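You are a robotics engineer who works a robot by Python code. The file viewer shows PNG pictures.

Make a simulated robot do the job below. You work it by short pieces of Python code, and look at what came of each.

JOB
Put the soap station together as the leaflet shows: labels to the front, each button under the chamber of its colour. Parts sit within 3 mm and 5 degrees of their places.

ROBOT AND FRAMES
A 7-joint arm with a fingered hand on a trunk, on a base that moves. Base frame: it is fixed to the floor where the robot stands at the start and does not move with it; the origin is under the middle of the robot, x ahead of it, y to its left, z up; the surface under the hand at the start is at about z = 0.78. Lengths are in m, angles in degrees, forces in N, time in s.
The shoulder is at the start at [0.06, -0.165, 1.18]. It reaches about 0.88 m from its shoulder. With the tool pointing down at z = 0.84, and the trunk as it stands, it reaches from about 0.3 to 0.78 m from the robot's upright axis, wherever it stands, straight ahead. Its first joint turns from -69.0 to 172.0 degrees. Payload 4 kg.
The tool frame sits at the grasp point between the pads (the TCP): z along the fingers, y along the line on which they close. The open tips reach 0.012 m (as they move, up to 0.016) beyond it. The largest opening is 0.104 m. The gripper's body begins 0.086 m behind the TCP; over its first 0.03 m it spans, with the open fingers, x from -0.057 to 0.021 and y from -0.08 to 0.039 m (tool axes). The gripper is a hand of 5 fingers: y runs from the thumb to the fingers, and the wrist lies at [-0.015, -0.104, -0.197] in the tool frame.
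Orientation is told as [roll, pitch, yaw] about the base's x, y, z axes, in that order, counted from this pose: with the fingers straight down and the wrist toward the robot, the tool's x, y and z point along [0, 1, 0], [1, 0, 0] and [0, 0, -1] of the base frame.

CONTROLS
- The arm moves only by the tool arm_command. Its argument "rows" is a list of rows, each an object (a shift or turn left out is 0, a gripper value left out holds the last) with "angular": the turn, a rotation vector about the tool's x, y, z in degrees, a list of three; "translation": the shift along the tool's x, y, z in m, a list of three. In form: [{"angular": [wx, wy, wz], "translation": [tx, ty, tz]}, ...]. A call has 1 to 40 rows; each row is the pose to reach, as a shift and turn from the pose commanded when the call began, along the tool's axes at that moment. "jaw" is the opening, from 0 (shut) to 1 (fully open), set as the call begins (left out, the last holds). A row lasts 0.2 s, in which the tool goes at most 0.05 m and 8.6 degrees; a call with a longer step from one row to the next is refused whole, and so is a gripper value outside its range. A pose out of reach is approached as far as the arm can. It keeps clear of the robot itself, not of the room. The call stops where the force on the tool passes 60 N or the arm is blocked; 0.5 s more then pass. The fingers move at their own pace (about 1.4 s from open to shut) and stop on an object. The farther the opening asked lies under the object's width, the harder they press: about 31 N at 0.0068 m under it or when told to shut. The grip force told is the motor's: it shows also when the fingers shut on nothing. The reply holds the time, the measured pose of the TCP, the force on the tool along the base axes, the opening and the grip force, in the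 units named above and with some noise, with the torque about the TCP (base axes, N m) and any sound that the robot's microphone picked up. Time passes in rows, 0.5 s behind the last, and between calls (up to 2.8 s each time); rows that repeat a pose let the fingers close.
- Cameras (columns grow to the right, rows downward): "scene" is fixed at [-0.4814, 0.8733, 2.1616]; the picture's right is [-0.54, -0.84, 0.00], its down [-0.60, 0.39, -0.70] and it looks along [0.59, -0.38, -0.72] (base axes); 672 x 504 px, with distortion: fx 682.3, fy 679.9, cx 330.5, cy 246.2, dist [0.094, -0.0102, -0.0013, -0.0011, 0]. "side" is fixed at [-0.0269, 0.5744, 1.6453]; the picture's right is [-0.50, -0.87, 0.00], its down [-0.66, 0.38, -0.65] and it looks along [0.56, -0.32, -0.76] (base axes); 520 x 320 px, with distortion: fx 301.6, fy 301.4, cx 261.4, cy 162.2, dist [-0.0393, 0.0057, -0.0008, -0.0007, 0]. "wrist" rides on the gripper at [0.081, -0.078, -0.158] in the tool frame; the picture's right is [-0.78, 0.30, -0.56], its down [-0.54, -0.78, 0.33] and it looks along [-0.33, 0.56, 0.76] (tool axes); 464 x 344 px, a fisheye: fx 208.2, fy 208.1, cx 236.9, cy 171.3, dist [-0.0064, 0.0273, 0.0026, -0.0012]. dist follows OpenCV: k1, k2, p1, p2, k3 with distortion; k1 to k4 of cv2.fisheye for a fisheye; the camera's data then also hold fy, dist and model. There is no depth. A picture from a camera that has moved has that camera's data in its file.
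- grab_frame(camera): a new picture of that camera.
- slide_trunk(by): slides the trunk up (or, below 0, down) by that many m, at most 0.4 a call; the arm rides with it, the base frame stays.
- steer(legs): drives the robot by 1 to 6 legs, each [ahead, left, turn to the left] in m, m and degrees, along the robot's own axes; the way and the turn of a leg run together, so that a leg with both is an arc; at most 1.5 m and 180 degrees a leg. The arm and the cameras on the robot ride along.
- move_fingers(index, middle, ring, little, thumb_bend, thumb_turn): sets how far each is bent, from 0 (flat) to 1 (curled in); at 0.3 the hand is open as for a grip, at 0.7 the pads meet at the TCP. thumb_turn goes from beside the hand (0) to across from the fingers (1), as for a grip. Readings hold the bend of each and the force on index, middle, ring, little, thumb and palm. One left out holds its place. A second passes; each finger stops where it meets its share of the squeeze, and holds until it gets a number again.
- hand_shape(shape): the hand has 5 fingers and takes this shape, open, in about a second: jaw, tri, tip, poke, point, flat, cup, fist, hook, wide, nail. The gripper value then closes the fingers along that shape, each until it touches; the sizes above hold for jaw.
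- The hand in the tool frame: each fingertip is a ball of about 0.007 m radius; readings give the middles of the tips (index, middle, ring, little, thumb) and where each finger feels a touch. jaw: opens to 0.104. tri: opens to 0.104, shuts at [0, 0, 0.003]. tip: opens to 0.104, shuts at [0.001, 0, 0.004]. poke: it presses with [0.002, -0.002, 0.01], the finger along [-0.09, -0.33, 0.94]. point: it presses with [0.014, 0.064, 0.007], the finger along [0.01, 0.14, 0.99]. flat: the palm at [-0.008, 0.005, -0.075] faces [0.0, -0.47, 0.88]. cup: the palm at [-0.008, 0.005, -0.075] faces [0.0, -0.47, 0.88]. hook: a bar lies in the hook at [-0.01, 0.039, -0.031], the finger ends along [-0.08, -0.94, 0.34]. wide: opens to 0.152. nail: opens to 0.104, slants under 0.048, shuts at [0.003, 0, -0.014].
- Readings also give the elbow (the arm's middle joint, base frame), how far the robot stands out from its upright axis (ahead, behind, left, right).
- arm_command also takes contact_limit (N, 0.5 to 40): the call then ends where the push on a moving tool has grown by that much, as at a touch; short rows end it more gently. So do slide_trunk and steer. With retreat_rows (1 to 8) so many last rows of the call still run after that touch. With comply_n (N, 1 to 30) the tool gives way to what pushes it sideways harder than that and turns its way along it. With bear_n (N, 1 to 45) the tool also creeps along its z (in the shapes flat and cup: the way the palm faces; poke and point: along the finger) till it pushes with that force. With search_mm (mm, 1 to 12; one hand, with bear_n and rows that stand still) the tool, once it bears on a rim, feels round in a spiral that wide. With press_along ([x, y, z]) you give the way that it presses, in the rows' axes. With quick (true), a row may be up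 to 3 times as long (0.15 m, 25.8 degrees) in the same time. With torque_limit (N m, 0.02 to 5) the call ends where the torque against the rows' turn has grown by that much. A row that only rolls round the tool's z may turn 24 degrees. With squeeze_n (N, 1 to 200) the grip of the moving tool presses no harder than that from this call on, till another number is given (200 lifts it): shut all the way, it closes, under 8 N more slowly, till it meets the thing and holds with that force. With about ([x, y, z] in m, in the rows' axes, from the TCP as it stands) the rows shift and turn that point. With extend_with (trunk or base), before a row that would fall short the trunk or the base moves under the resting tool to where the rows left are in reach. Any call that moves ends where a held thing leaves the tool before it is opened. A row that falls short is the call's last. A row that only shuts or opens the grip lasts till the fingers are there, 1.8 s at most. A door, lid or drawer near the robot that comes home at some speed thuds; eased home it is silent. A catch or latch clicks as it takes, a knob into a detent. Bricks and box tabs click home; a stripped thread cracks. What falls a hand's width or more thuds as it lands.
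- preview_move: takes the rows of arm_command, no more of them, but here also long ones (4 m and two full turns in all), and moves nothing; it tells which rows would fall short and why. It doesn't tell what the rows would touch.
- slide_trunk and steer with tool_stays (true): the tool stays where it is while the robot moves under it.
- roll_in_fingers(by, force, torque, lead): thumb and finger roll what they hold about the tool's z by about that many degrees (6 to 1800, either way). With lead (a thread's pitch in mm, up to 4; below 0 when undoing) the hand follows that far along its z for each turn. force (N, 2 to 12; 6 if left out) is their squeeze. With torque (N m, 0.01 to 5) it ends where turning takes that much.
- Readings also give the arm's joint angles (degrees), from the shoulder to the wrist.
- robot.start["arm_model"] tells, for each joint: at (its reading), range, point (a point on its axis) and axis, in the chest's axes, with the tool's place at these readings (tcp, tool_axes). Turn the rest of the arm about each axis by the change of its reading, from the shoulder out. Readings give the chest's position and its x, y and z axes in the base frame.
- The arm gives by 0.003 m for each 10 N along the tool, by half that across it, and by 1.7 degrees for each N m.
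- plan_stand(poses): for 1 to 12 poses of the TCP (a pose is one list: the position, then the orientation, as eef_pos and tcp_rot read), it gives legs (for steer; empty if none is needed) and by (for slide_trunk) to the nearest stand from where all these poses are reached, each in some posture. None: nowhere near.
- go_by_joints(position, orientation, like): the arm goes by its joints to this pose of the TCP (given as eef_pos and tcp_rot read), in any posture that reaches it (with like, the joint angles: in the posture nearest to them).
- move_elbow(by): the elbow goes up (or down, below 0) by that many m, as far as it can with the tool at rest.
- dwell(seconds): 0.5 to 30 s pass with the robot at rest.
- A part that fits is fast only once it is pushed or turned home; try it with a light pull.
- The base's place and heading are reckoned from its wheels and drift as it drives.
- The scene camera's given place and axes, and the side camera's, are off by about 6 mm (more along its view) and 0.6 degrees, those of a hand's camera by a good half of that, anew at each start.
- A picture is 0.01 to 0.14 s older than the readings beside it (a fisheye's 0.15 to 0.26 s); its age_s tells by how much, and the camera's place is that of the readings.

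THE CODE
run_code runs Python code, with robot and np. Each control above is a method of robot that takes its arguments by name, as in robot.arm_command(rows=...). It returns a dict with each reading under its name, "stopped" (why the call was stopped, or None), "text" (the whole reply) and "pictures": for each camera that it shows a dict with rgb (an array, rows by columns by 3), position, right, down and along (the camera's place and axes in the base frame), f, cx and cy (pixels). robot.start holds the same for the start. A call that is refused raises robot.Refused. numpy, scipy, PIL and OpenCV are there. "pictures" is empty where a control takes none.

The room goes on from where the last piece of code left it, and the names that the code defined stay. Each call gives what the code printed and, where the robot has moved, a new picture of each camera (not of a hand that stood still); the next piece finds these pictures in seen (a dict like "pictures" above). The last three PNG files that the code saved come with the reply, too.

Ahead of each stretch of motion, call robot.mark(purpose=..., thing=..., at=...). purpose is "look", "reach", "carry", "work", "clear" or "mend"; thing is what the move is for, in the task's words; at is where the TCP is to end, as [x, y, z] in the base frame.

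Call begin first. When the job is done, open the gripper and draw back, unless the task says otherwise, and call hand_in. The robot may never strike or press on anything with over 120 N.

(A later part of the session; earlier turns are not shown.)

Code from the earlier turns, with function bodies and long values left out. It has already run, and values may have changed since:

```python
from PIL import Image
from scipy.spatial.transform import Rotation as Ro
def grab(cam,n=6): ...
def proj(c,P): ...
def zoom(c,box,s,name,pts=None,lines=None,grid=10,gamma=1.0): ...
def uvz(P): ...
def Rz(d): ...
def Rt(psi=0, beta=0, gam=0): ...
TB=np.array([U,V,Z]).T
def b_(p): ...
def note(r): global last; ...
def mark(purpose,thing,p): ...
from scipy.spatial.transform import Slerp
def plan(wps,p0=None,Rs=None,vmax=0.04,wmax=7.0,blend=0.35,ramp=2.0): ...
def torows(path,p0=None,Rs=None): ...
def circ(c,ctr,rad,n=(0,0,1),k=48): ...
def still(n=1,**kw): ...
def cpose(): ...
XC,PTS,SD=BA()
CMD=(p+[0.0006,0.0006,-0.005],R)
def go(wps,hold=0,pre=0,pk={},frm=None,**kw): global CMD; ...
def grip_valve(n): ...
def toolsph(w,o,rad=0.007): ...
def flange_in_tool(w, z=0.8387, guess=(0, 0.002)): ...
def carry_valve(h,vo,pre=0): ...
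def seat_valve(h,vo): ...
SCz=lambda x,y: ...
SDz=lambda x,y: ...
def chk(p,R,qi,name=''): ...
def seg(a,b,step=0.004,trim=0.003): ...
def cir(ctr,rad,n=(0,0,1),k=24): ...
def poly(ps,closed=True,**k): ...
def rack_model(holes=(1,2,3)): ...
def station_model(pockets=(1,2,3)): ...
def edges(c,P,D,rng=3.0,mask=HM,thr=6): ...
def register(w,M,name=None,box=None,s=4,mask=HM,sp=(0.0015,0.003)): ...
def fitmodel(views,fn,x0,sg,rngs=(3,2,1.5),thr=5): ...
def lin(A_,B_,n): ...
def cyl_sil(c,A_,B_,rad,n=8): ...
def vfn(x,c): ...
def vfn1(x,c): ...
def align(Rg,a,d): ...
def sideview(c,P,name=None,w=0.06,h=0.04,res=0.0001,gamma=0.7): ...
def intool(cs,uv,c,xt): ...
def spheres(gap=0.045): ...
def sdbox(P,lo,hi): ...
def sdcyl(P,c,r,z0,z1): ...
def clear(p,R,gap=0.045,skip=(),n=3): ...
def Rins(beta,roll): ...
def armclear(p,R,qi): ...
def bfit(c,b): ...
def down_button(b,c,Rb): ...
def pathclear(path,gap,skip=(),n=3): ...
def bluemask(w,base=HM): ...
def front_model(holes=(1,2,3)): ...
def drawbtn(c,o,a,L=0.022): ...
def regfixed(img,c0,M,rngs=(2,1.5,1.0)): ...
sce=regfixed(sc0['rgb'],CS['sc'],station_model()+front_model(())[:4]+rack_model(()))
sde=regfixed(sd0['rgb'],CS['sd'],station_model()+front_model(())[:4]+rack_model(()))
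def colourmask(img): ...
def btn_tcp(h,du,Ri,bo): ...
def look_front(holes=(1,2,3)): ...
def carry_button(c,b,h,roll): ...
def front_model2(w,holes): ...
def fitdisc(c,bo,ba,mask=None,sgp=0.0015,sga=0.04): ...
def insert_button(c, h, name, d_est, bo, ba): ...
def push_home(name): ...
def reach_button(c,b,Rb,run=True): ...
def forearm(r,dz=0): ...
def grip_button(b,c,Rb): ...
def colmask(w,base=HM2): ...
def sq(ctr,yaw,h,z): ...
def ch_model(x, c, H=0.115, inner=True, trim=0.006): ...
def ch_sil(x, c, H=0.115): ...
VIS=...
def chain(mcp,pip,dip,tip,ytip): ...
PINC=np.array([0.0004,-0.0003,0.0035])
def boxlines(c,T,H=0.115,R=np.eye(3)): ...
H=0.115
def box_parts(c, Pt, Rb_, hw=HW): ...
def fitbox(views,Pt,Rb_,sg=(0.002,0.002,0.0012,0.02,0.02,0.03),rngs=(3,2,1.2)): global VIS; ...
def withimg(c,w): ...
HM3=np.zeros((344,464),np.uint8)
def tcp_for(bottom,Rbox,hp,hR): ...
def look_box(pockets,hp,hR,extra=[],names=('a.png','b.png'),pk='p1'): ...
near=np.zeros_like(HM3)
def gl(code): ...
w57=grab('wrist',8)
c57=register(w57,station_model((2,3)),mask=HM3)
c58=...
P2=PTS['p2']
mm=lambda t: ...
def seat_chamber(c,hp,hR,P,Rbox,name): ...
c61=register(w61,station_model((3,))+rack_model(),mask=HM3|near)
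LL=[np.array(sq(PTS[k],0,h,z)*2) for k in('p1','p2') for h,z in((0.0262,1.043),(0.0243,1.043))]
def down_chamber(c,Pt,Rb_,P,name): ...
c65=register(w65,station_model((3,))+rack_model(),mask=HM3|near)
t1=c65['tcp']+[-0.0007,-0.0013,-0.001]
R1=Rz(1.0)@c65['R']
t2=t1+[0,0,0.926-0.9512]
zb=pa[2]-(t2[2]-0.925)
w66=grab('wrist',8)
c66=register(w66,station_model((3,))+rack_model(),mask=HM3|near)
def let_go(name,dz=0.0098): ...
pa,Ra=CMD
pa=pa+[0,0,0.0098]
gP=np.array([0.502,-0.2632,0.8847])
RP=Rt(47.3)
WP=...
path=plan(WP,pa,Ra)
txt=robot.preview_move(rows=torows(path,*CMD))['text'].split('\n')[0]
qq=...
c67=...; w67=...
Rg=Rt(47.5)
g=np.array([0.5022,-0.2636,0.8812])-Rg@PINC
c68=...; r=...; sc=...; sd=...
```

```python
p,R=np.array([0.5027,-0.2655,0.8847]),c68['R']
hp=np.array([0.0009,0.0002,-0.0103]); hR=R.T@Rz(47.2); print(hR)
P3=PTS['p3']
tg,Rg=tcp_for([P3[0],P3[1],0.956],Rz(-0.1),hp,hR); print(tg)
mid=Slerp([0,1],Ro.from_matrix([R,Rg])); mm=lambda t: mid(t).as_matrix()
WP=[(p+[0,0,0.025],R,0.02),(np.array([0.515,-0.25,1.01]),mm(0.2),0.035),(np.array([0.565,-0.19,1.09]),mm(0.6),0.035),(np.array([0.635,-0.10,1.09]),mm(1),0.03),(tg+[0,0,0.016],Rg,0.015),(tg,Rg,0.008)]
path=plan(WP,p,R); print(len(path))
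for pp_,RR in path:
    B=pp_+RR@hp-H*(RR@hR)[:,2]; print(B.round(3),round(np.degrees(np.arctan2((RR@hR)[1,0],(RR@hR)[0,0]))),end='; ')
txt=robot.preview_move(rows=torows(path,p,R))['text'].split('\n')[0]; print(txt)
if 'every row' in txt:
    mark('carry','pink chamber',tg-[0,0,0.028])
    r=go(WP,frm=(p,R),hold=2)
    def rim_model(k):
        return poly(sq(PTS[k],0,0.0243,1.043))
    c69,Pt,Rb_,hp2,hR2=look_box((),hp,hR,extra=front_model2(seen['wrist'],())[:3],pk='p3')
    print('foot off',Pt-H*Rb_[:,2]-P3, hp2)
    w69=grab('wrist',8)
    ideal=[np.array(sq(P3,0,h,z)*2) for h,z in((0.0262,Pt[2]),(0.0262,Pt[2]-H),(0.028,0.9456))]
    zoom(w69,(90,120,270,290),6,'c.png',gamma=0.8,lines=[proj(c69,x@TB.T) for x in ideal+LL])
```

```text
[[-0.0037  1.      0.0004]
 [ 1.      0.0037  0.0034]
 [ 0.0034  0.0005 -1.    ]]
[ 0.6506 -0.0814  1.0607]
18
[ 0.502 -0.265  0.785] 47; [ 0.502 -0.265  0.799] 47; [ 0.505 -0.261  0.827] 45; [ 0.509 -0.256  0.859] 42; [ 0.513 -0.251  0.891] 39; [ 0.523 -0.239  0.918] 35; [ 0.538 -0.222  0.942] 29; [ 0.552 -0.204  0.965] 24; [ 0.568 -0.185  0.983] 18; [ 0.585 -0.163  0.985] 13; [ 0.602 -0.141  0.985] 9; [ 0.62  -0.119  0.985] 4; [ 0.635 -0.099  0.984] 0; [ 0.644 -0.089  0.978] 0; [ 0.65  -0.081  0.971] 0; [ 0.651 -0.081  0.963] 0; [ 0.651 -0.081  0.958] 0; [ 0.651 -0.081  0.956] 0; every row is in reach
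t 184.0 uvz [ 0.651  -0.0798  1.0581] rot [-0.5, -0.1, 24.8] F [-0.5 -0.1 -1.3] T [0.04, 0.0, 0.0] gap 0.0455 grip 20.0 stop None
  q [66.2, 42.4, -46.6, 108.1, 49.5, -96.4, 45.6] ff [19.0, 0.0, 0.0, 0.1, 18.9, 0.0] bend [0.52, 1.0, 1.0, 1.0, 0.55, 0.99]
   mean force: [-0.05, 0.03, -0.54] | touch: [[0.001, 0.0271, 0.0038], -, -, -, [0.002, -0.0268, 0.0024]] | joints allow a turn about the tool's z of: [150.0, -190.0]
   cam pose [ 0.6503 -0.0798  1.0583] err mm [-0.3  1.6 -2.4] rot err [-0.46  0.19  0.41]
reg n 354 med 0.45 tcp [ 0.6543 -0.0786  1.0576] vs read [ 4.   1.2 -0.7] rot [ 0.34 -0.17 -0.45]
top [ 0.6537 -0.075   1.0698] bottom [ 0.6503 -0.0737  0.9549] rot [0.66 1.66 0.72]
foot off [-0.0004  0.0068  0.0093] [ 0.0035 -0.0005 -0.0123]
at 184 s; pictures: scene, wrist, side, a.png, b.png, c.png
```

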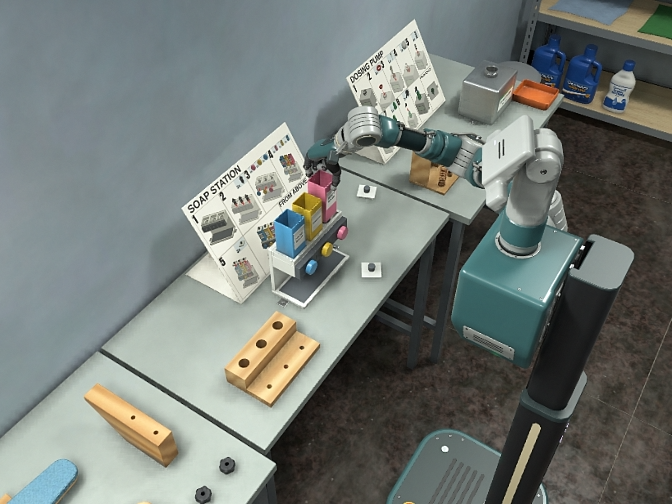

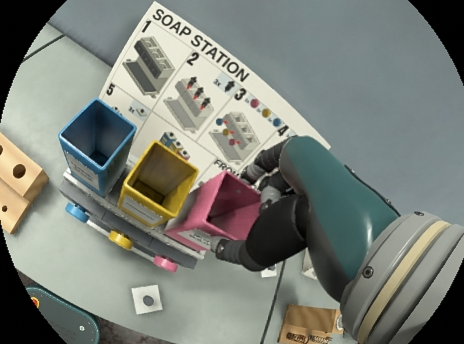

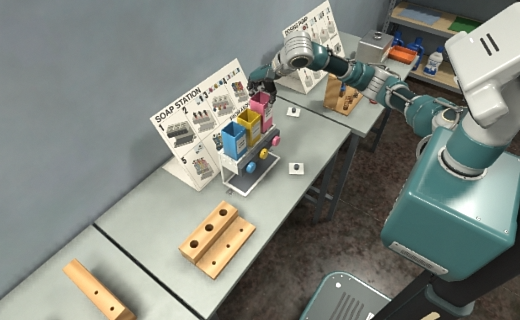

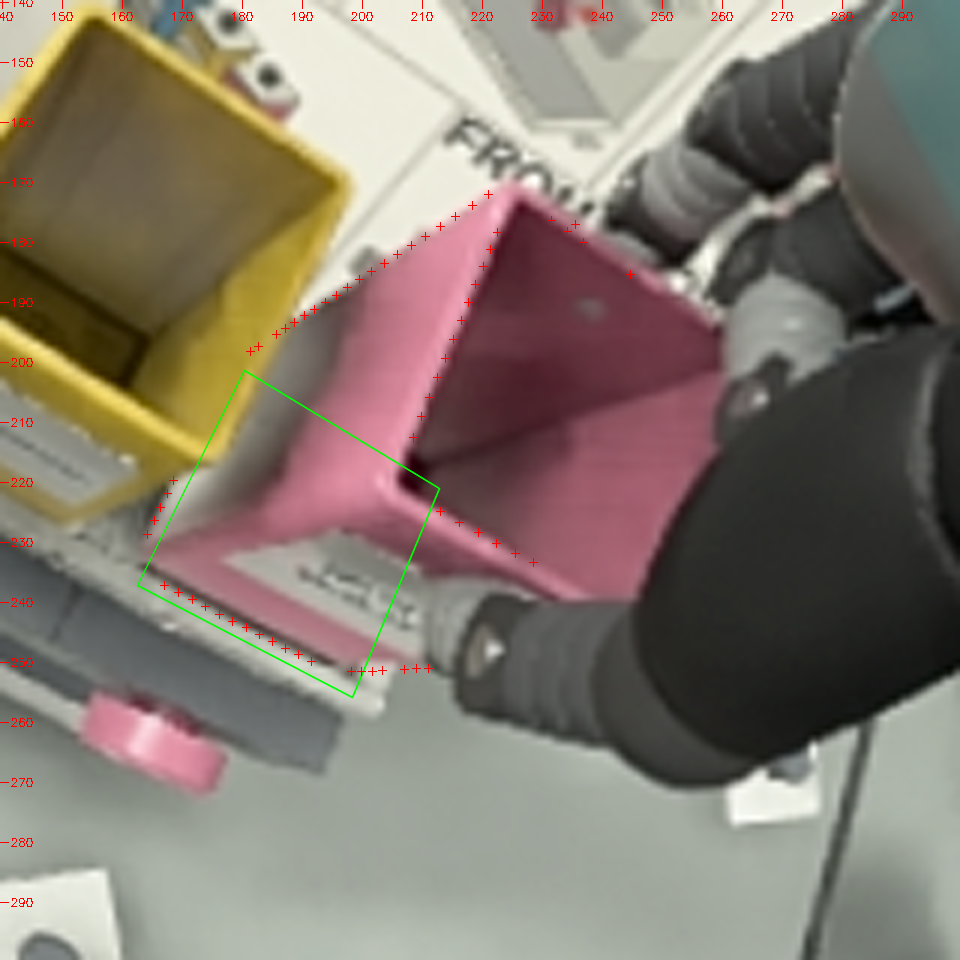

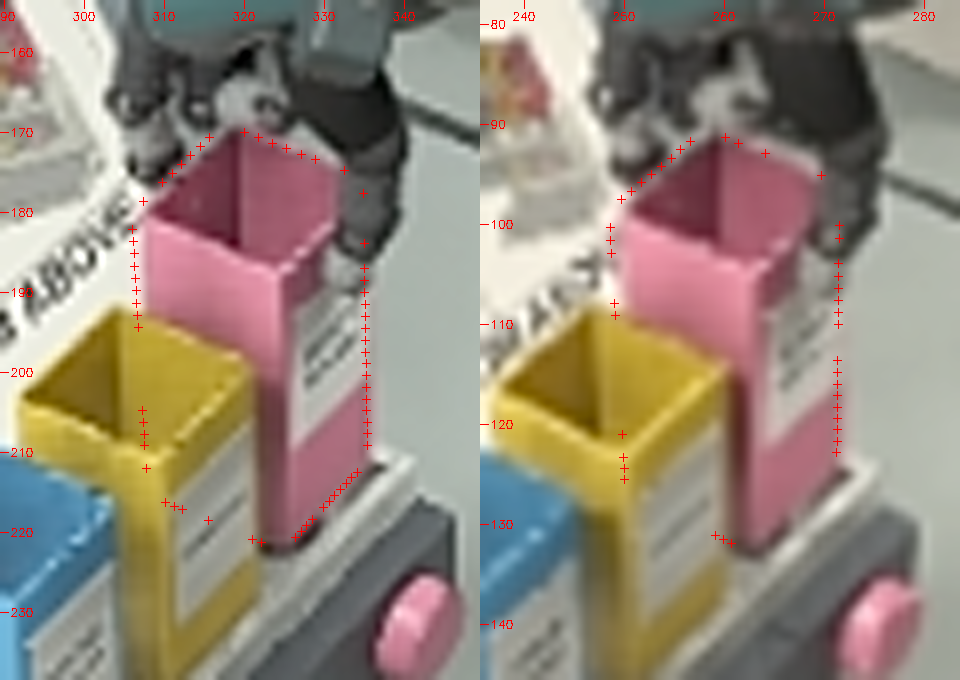

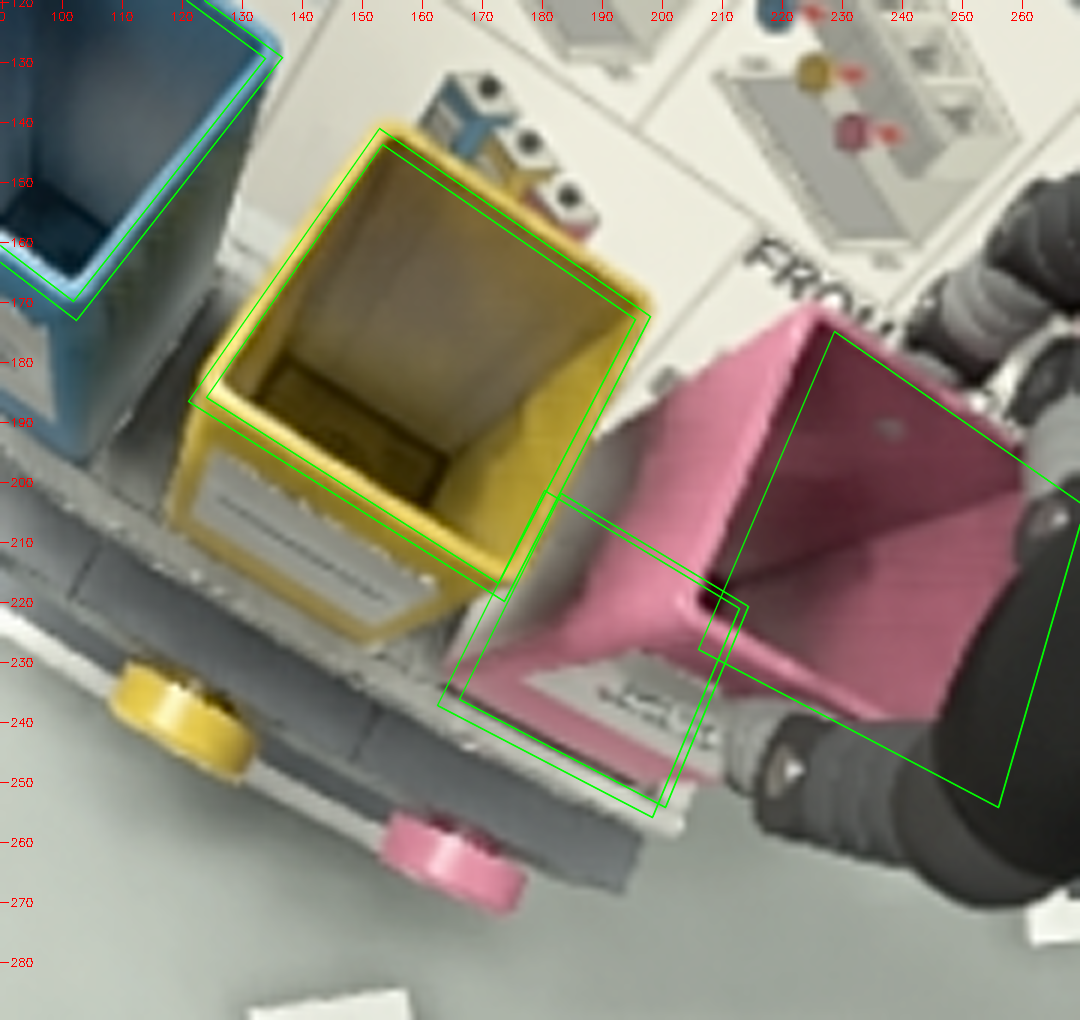

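```python
def rim(ctr,yaw=0,z=1.043): return poly(sq(ctr,yaw,0.0243,z))
def front_top(): return [seg(PTS['dTL'],PTS['dTR']),seg(PTS['dTL'],PTS['dTL']+[0.014,0,0]),seg(PTS['dTR'],PTS['dTR']+[0.014,0,0])]
# rims as seen in the well registered view c66 / c61
for cc in (c61,c66):
    x,pp=fitmodel([(cc,HM3)],lambda x,c:rim(PTS['p1'][:2]+x[:2],x[3],1.043+x[2]),np.zeros(4),(0.002,0.002,0.002,2),rngs=(1.5,1.2)); print('blue',x)
w70=grab('wrist',10); sc=grab('scene',10); sd=grab('side',10)
c70=register(w70,rim(PTS['p1'])+front_top()+rack_model(),mask=HM3|near,name='c.png',box=(0,80,260,300),s=4)
x,pp=fitmodel([(c70,HM3)],lambda x,c:rim(P2[:2]+x[:2],x[3],1.043+x[2]),np.zeros(4),(0.002,0.002,0.002,2),rngs=(1.5,1.2)); print('yellow',x)
views=[(c70,HM3),(withimg(sce,sc),None),(withimg(sde,sd),None)]
p,R=c70['tcp'],c70['R']
Pt,Rb_,pp=fitbox(views,p+R@hp+[0,0.001,0],R@hR,rngs=(1.8,1.3,1.0)); print('foot off',Pt-H*Rb_[:,2]-P3,R.T@(Pt-p))
ideal=[np.array(sq(P3,0,h,z)*2) for h,z in((0.0262,Pt[2]),(0.0262,Pt[2]-H),(0.028,0.9456))]
zoom(w70,(150,160,270,270),9,'a.png',gamma=0.8,pts=pp[0],lines=[proj(c70,x@TB.T) for x in ideal])
Image.fromarray(np.hstack([zoom(sc,(300,163,345,228),12,None,gamma=0.8,pts=pp[1],lines=[proj(sce,x@TB.T) for x in ideal[:2]]),zoom(sd,(243,85,279,137),15,None,gamma=0.8,pts=pp[2],lines=[proj(sde,x@TB.T) for x in ideal[:2]])])).save('b.png')
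```

```text
blue [ 0.      0.0004  0.0014 -0.6124]
blue [ 0.0002  0.0002  0.0014 -0.5956]
reg n 179 med 0.12 tcp [ 0.6508 -0.0797  1.0569] vs read [ 0.5  0.1 -1.5] rot [ 0.09 -0.02  0.09]
yellow [-0.0003 -0.0011  0.0004 -0.1516]
top [ 0.6509 -0.0767  1.0678] bottom [ 0.6499 -0.0753  0.9528] rot [0.68 0.51 0.26]
foot off [-0.0009  0.0052  0.0072] [ 0.003   0.0002 -0.0109]
at 184 s; pictures: c.png, a.png, b.png
```

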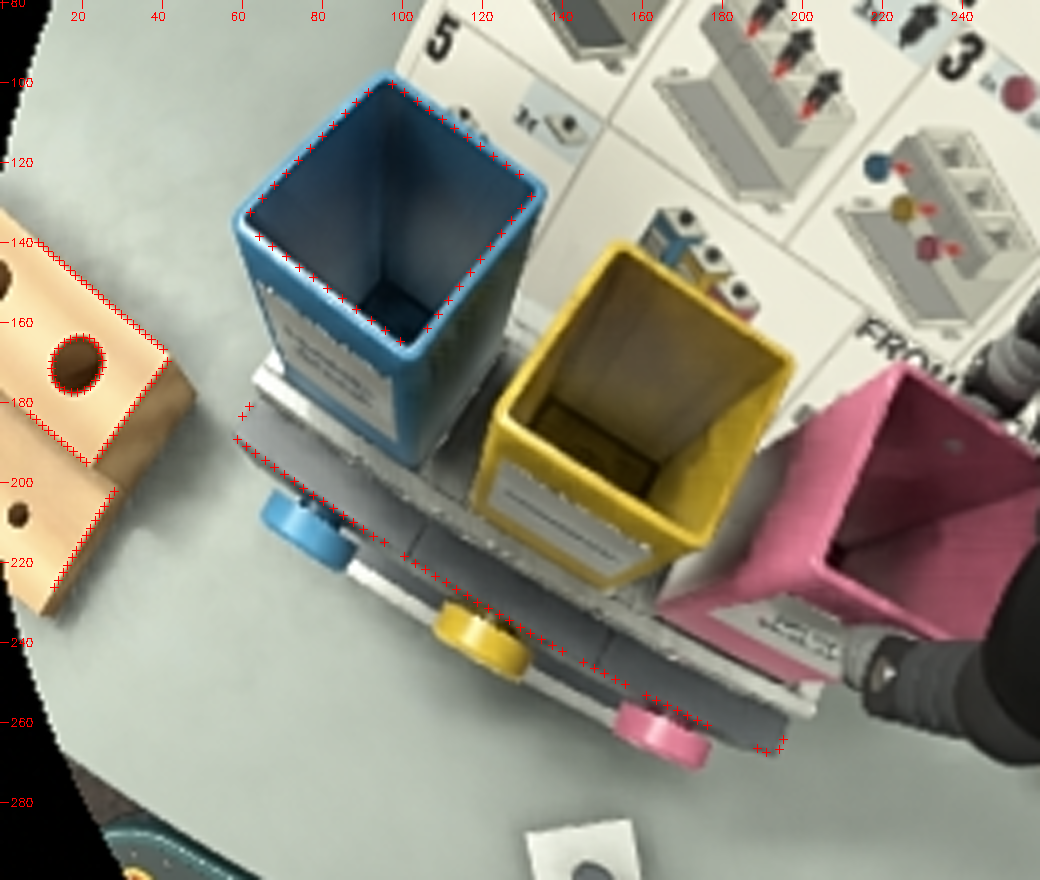

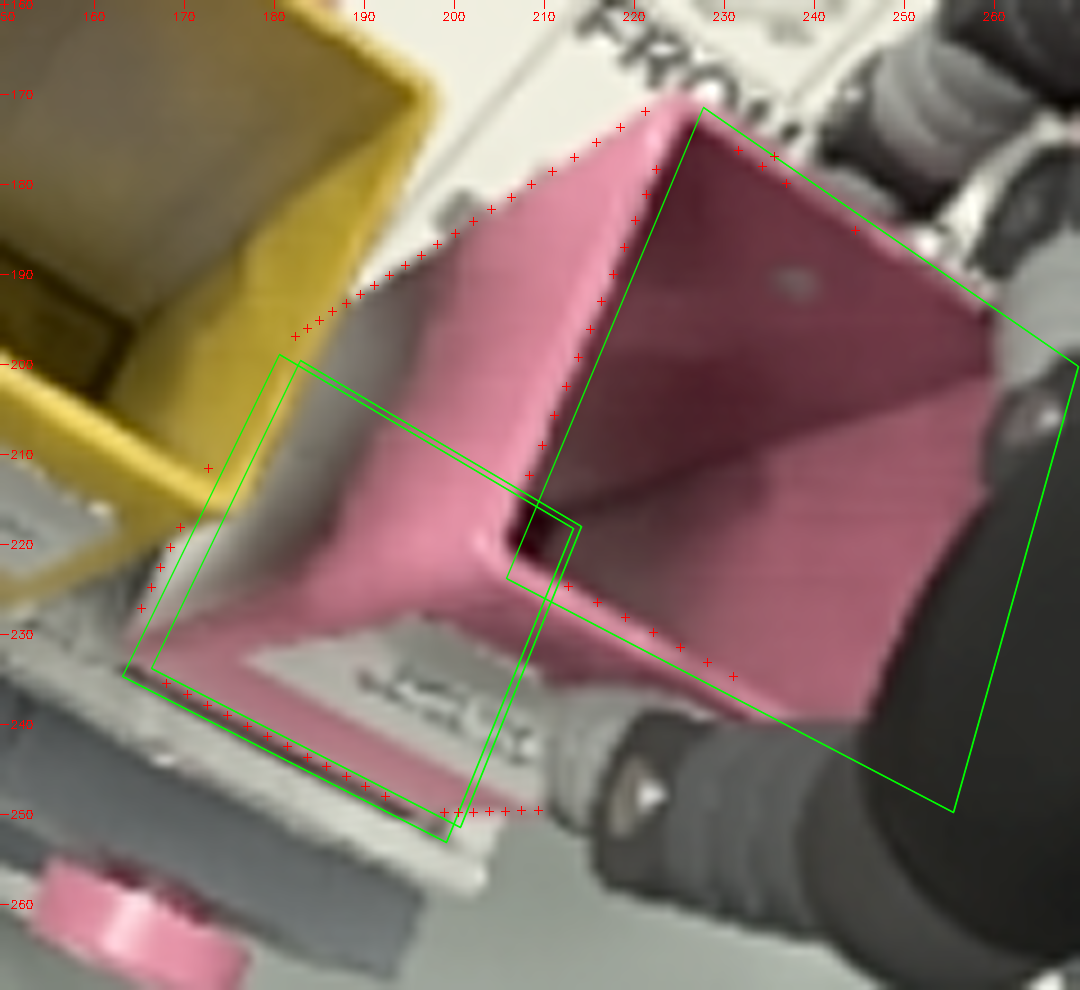

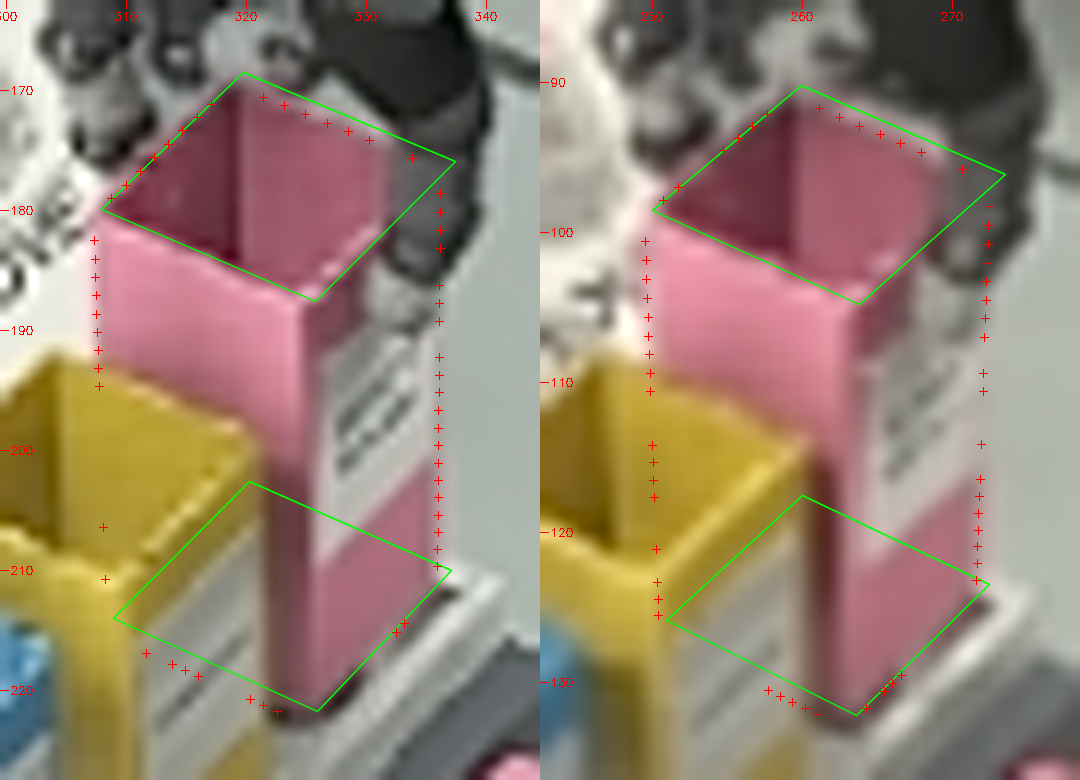

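```python
t1=c70['tcp']+[0.0002,-0.0037,-0.0012]
mark('carry','pink chamber',t1-[0,0,0.023])
r=go([(t1,Rz(-0.3)@c70['R'],0.003)],frm=(c70['tcp'],c70['R']),pk=dict(ramp=1))
def look_pink(hp_):
    w=grab('wrist',10); sc=grab('scene',10); sd=grab('side',10)
    c=register(w,rim(PTS['p1'],-0.5,1.0435)+front_top()+rack_model(),mask=HM3|near)
    views=[(c,HM3),(withimg(sce,sc),None),(withimg(sde,sd),None)]
    p,R=c['tcp'],c['R']
    Pt,Rb_,pp=fitbox(views,p+R@hp_,R@hR,rngs=(1.8,1.3,1.0)); print('foot off',Pt-H*Rb_[:,2]-P3,R.T@(Pt-p))
    ideal=[np.array(sq(P3,0,h,z)*2) for h,z in((0.0262,Pt[2]),(0.0262,Pt[2]-H),(0.028,0.9456))]
    zoom(w,(150,160,270,270),9,'a.png',gamma=0.8,pts=pp[0],lines=[proj(c,x@TB.T) for x in ideal])
    Image.fromarray(np.hstack([zoom(sc,(300,163,345,228),12,None,gamma=0.8,pts=pp[1],lines=[proj(sce,x@TB.T) for x in ideal[:2]]),zoom(sd,(243,85,279,137),15,None,gamma=0.8,pts=pp[2],lines=[proj(sde,x@TB.T) for x in ideal[:2]])])).save('b.png')
    return c,Pt,Rb_
c71,Pt,Rb_=look_pink(np.array([0.002,0.0002,-0.0106]))
```

```text
t 184.9 uvz [ 0.6504 -0.0828  1.0567] rot [-0.5, 0.1, 24.4] F [ 0.4 -1.  -0.4] T [0.01, 0.0, 0.0] gap 0.0455 grip 19.8 stop None
  q [66.0, 42.8, -46.5, 108.1, 49.5, -96.4, 45.8] ff [19.0, 0.1, 0.0, 0.0, 19.0, 0.0] bend [0.52, 1.0, 1.0, 1.0, 0.55, 1.0]
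   touch: [[0.0007, 0.0274, 0.0039], -, -, -, [0.0006, -0.0265, 0.0035]] | joints allow a turn about the tool's z of: [150.0, -190.0]
   cam pose [ 0.6493 -0.0823  1.0581] err mm [-1.6  1.1  2.5] rot err [-0.04  0.15 -0.18]
reg n 174 med 0.11 tcp [ 0.6508 -0.0828  1.0565] vs read [ 1.5 -0.4 -1.6] rot [0.05 0.03 0.09]
top [ 0.6505 -0.0798  1.0684] bottom [ 0.6497 -0.0794  0.9534] rot [0.16 0.38 0.01]
foot off [-0.001   0.0011  0.0079] [ 0.0029 -0.0003 -0.0119]
at 185 s; pictures: scene, wrist, side, a.png, b.png
```

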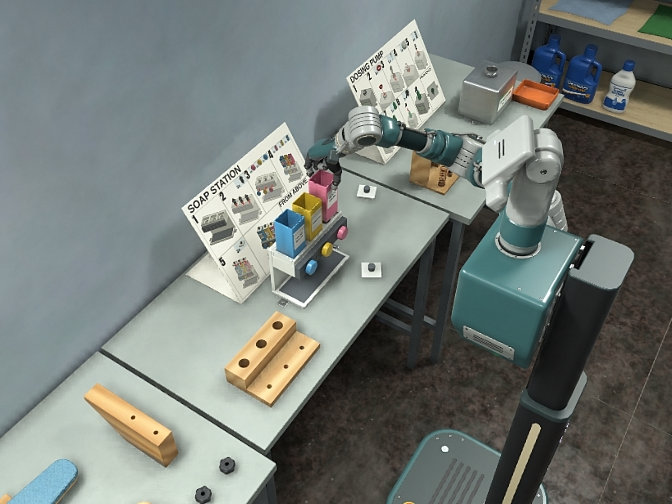

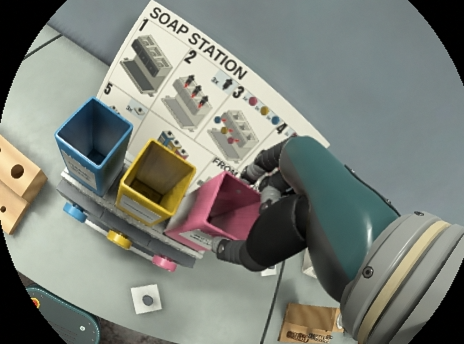

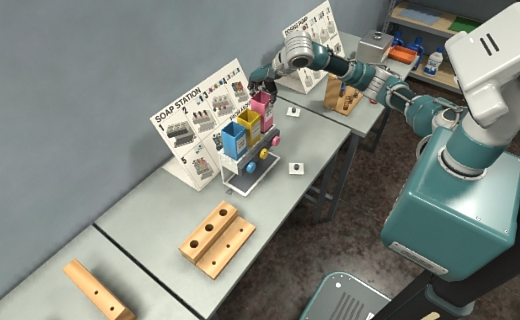

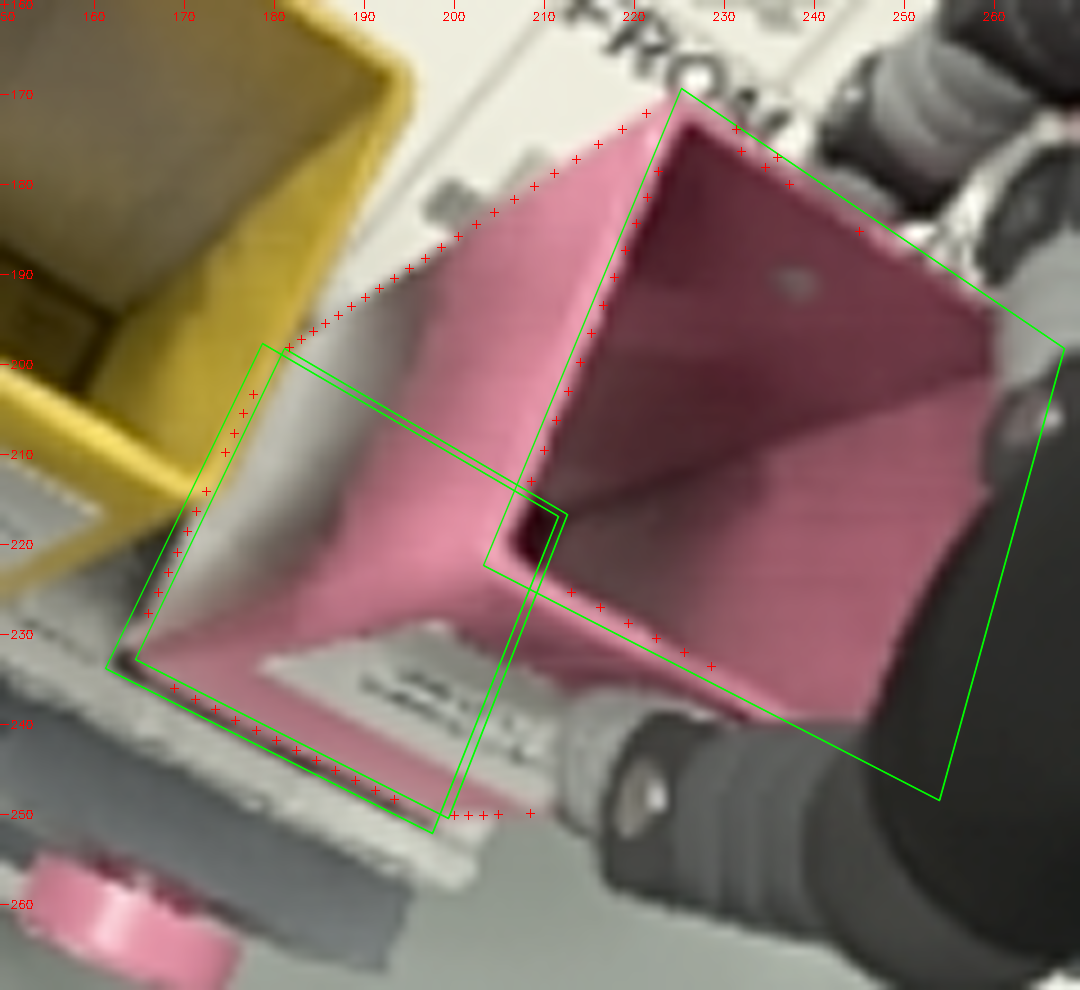

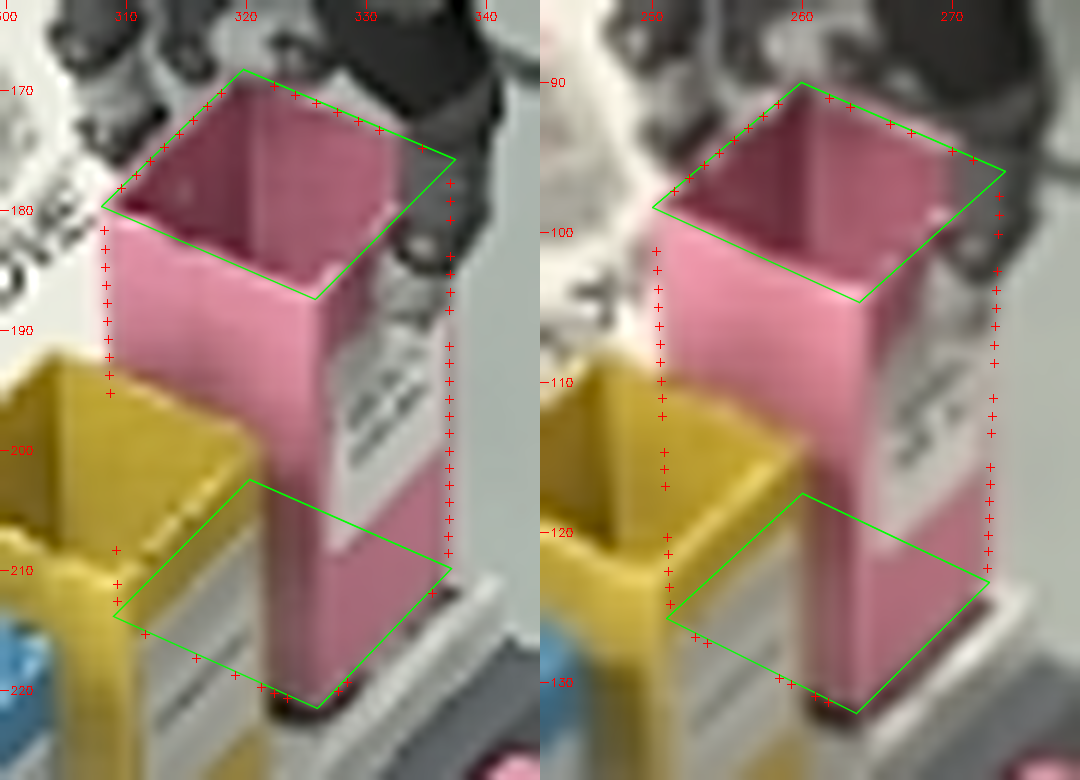

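```python
t1=c71['tcp']+[0.0004,-0.0003,-0.002]; t2=t1.copy(); t2[2]=0.926+H-0.0105
mark('carry','pink chamber',t2+[0,0,0.003])
r=go([(t1,c71['R'],0.004),(t2,c71['R'],0.004)],frm=(c71['tcp'],c71['R']),pk=dict(blend=0.1,ramp=1),contact_limit=5)
pa,Ra=cpose(); zb=pa[2]-(t2[2]-0.925); print('foot z',zb)
if zb<0.934:
    mark('work','pink chamber',pa-[0,0,0.002])
    r=go([(pa-[0,0,0.011],Ra,0.003)],frm=(pa,Ra),pk=dict(ramp=0.5),contact_limit=20)
w72=grab('wrist',8); sc=grab('scene',8); sd=grab('side',8)
c72=register(w72,rim(PTS['p1'],-0.5,1.0435)+front_top()+rack_model(),mask=HM3|near)
LL=[np.array(sq(PTS[k],0,h,z)*2) for k in('p1','p2','p3') for h,z in((0.0262,1.043),(0.0243,1.043))]
zoom(w72,(50,70,300,300),4,'a.png',gamma=0.8,lines=[proj(c72,x@TB.T) for x in LL])
Image.fromarray(np.hstack([zoom(sc,(270,165,350,265),7,None,gamma=0.8,lines=[proj(sce,x@TB.T) for x in LL[::2]]),zoom(sd,(215,92,285,162),10,None,gamma=0.8,lines=[proj(sde,x@TB.T) for x in LL[::2]])])).save('b.png')
```

```text
t 186.8 uvz [ 0.6518 -0.0841  1.0324] rot [-0.5, 0.0, 24.3] F [-0.1 -0.2  3.9] T [-0.03, 0.01, -0.01] gap 0.0454 grip 19.8 stop None
  q [63.0, 43.3, -47.2, 108.5, 47.4, -93.7, 46.2] ff [19.2, 0.1, 0.0, 0.1, 19.5, 0.1] bend [0.52, 1.0, 1.0, 1.0, 0.55, 1.0]
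   touch: [[0.0011, 0.0278, 0.0038], -, -, -, [0.0009, -0.0266, 0.0031]] | joints allow a turn about the tool's z of: [150.0, -190.0]
   cam pose [ 0.6513 -0.0833  1.0333] err mm [ 0.1 -0.2  2.8] rot err [-0.04 -0.07 -0.01]
foot z 0.92775319001227
t 188.1 uvz [ 0.6519 -0.0839  1.0316] rot [-0.4, -0.8, 24.3] F [-2.3  0.4 18.9] T [0.0, 0.03, 0.01] gap 0.0455 grip 19.9 stop None
  q [62.4, 43.4, -47.1, 108.3, 46.9, -92.7, 46.1] ff [19.1, 0.1, 0.0, 0.0, 21.1, 0.0] bend [0.52, 1.0, 1.0, 1.0, 0.55, 1.0]
   touch: [[0.0011, 0.0263, 0.0042], -, -, -, [0.0012, -0.0279, 0.0026]] | joints allow a turn about the tool's z of: [150.0, -200.0]
   cam pose [ 0.6518 -0.0826  1.0313] err mm [0.5 0.6 9.1] rot err [ 0.25 -0.59  0.05]
reg n 159 med 0.10 tcp [ 0.6514 -0.0829  1.0305] vs read [-0.4 -0.3 -0.8] rot [-0.03 -0.02  0.05]
at 188 s; pictures: scene, wrist, side, a.png, b.png
```

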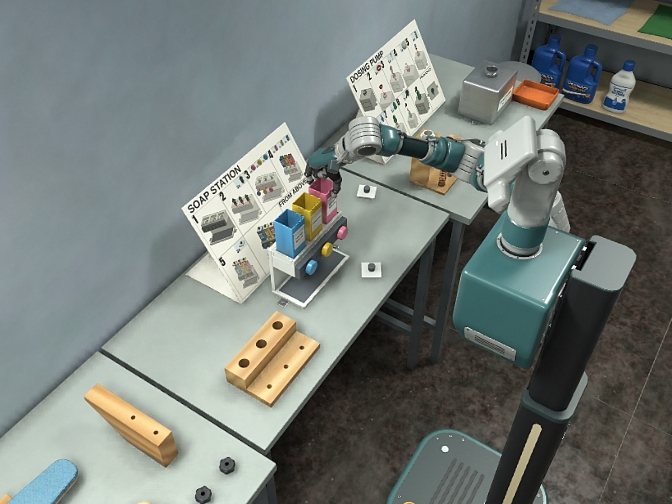

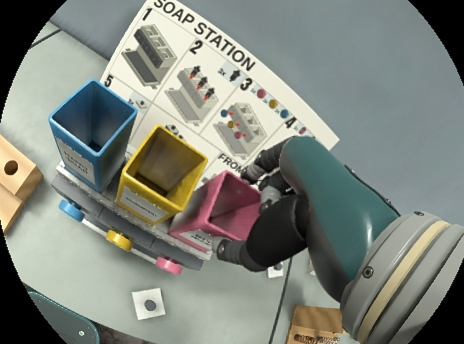

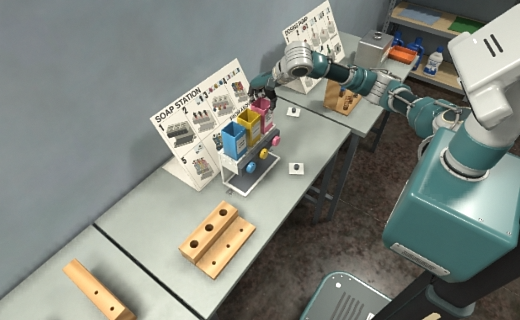

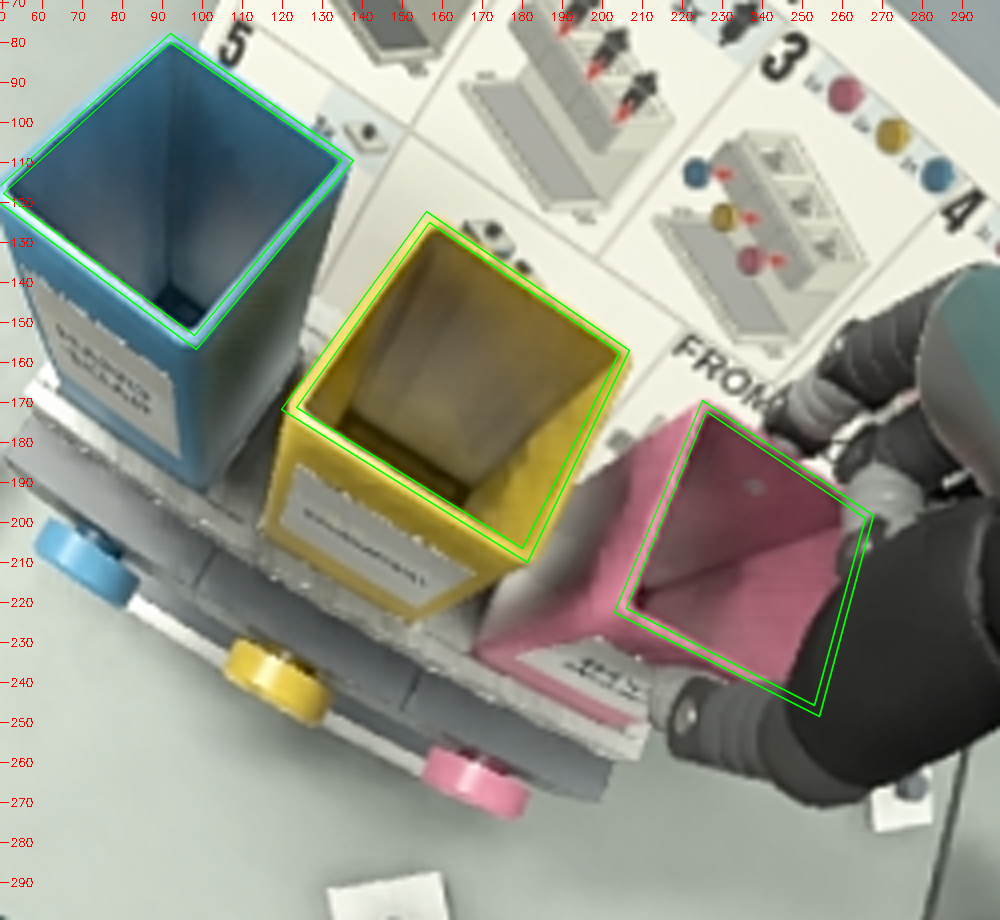

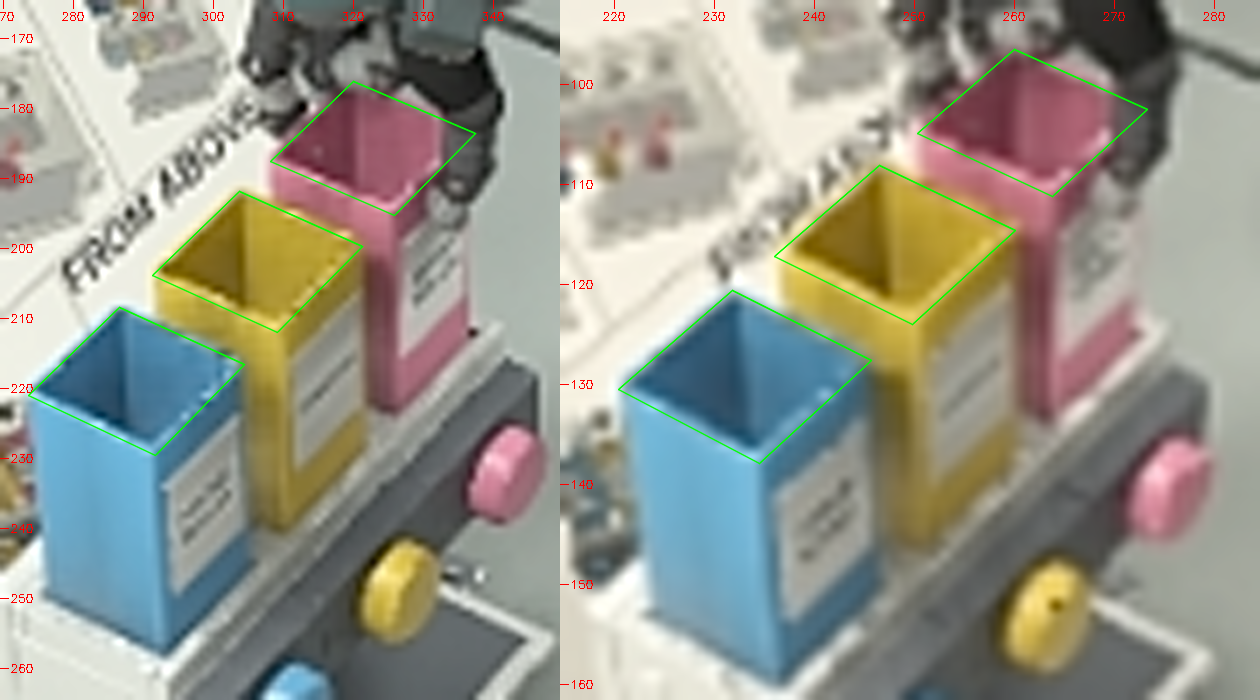

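```python
LIDS0=[(0.5156,-0.1078,34),(0.6916,-0.3743,22),(0.845,-0.305,3)]
vs={'57':c57,'58':c58,'67':c67,'68':c68,'66':c66,'61':c61}
def lidlines(c,u,v,yaw,zp=0.789,h=0.0265,zk=0.8044,rk=0.009):
    return [proj(c,np.array(sq((u,v),yaw,h,zp)*2)@TB.T),circ(c,(u,v,zk),rk),circ(c,(u,v,zp),rk)]
tiles=[]
for (u,v,y),ks in zip(LIDS0,[('57','58','67','68'),('57','58','66','61'),('57','58','66','61')]):
    row=[]
    for k in ks:
        c=vs[k]; a,b=proj(c,b_([u,v,0.79]))[0]; a=int(np.clip(a,28,436)); b=int(np.clip(b,28,316))
        row.append(zoom(c,(a-28,b-28,a+28,b+28),6,None,lines=lidlines(c,u,v,y)))
    tiles.append(np.hstack(row))
Image.fromarray(np.vstack(tiles)).save('a.png')
```

```text
at 188 s; pictures: a.png
```

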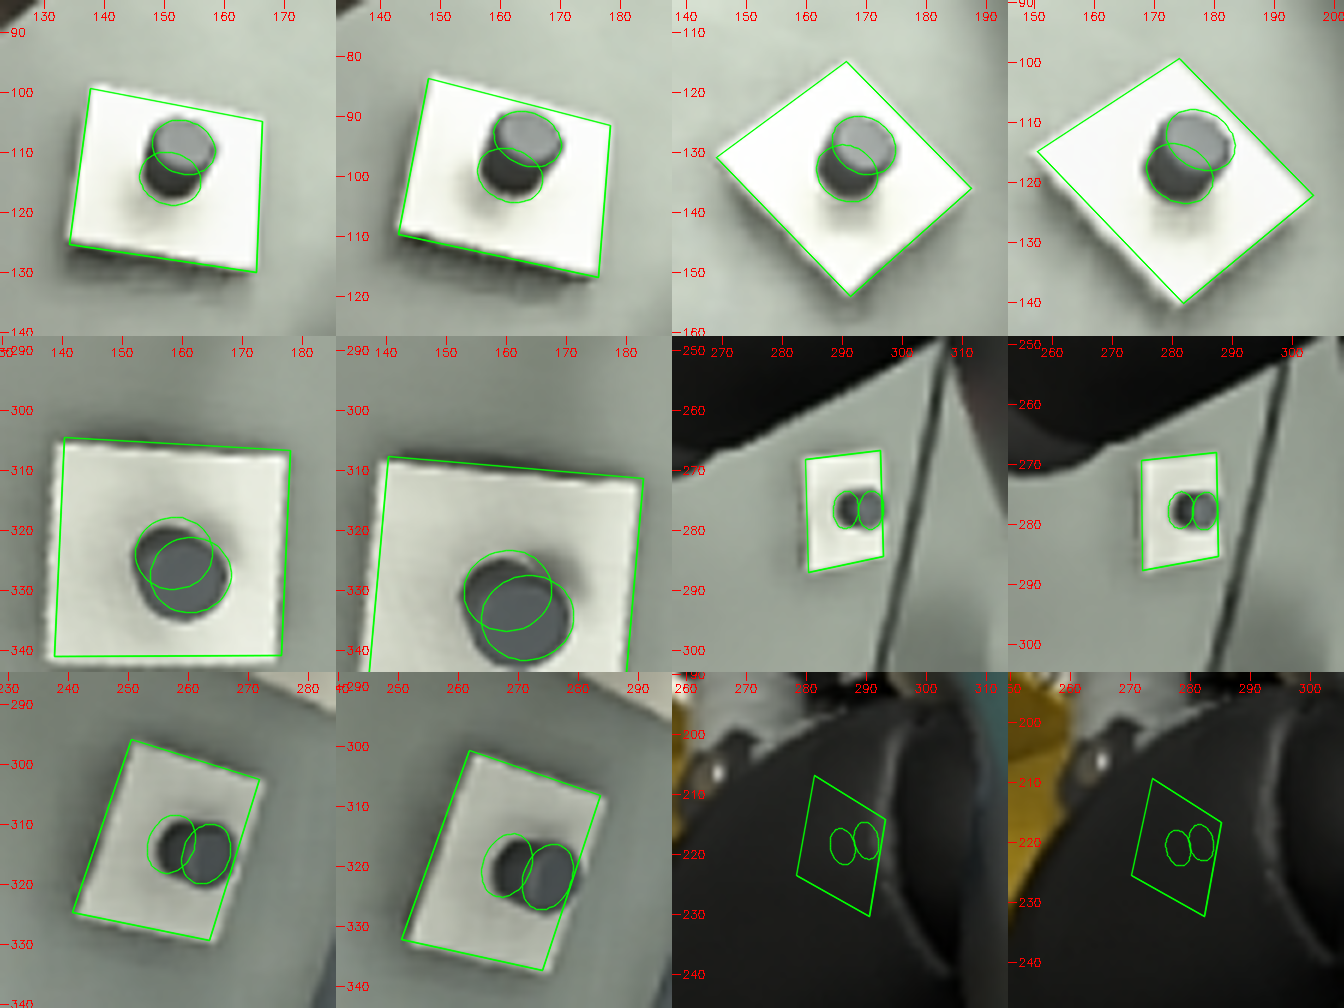

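```python
def lid_parts(c,Pc,Rl,h=0.0265,hk=0.014,rk=0.009,th=0.002,plate=True,knob=True):
    # Pc: centre of the plate's top face
    cp=uvz(c['position']); sg=((1,1),(1,-1),(-1,-1),(-1,1)); T=[Pc+Rl@np.array([a*h,b*h,0]) for a,b in sg]; key=id(c); M=[]
    if key not in VIS:
        d=Rl.T@(cp-Pc); VIS[key]=([(cp-(T[i]+T[(i+1)%4])/2)@((T[i]+T[(i+1)%4])/2-Pc)>0 for i in range(4)],np.arctan2(d[1],d[0]))
    fc,a0=VIS[key]
    if plate:
        for i in range(4):
            a,b=T[i],T[(i+1)%4]; dn=-th*Rl[:,2]*fc[i]; M.append(lin(a+(b-a)*0.1+dn,a+(b-a)*0.9+dn,16))
    if knob:
        for z,t in((0,a0+np.linspace(-1.2,1.2,10)),(hk,a0+np.pi+np.linspace(-1.3,1.3,10))):
            M.append((Pc+np.c_[rk*np.cos(t),rk*np.sin(t),np.full(len(t),z)]@Rl.T,np.c_[-np.sin(t),np.cos(t),0*t]@Rl.T))
    return M
LID={}
for i,((u,v,y),ks) in enumerate(zip(LIDS0,[('57','58','67'),('57','66','61'),('57','58')])):
    VIS={}
    x,pp=fitmodel([(vs[k],None) for k in ks],lambda x,c:lid_parts(c,x[:3],Rz(x[3]),x[4],x[5],x[6],x[7]),[u,v,0.791,y,0.0265,0.014,0.009,0.002],[0.003,0.003,0.002,3,0.001,0.002,0.001,0.001],rngs=(2.5,1.5,1.2)); print(i+1,x); LID[i+1]=x
zoom(w72,(120,90,165,120),20,'a.png')
zoom(w67,(250,100,320,160),14,'b.png')
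zoom(w57,(295,100,335,140),20,'c.png')
```

```text
1 [ 0.5152 -0.1074  0.7904 32.9069  0.0264  0.0149  0.0087  0.0015]
2 [ 0.6918 -0.377   0.7876 21.7578  0.0268  0.0152  0.0087  0.0015]
3 [ 0.846  -0.3053  0.7912  3.0467  0.0264  0.0159  0.0083  0.0013]
at 188 s; pictures: a.png, b.png, c.png
```

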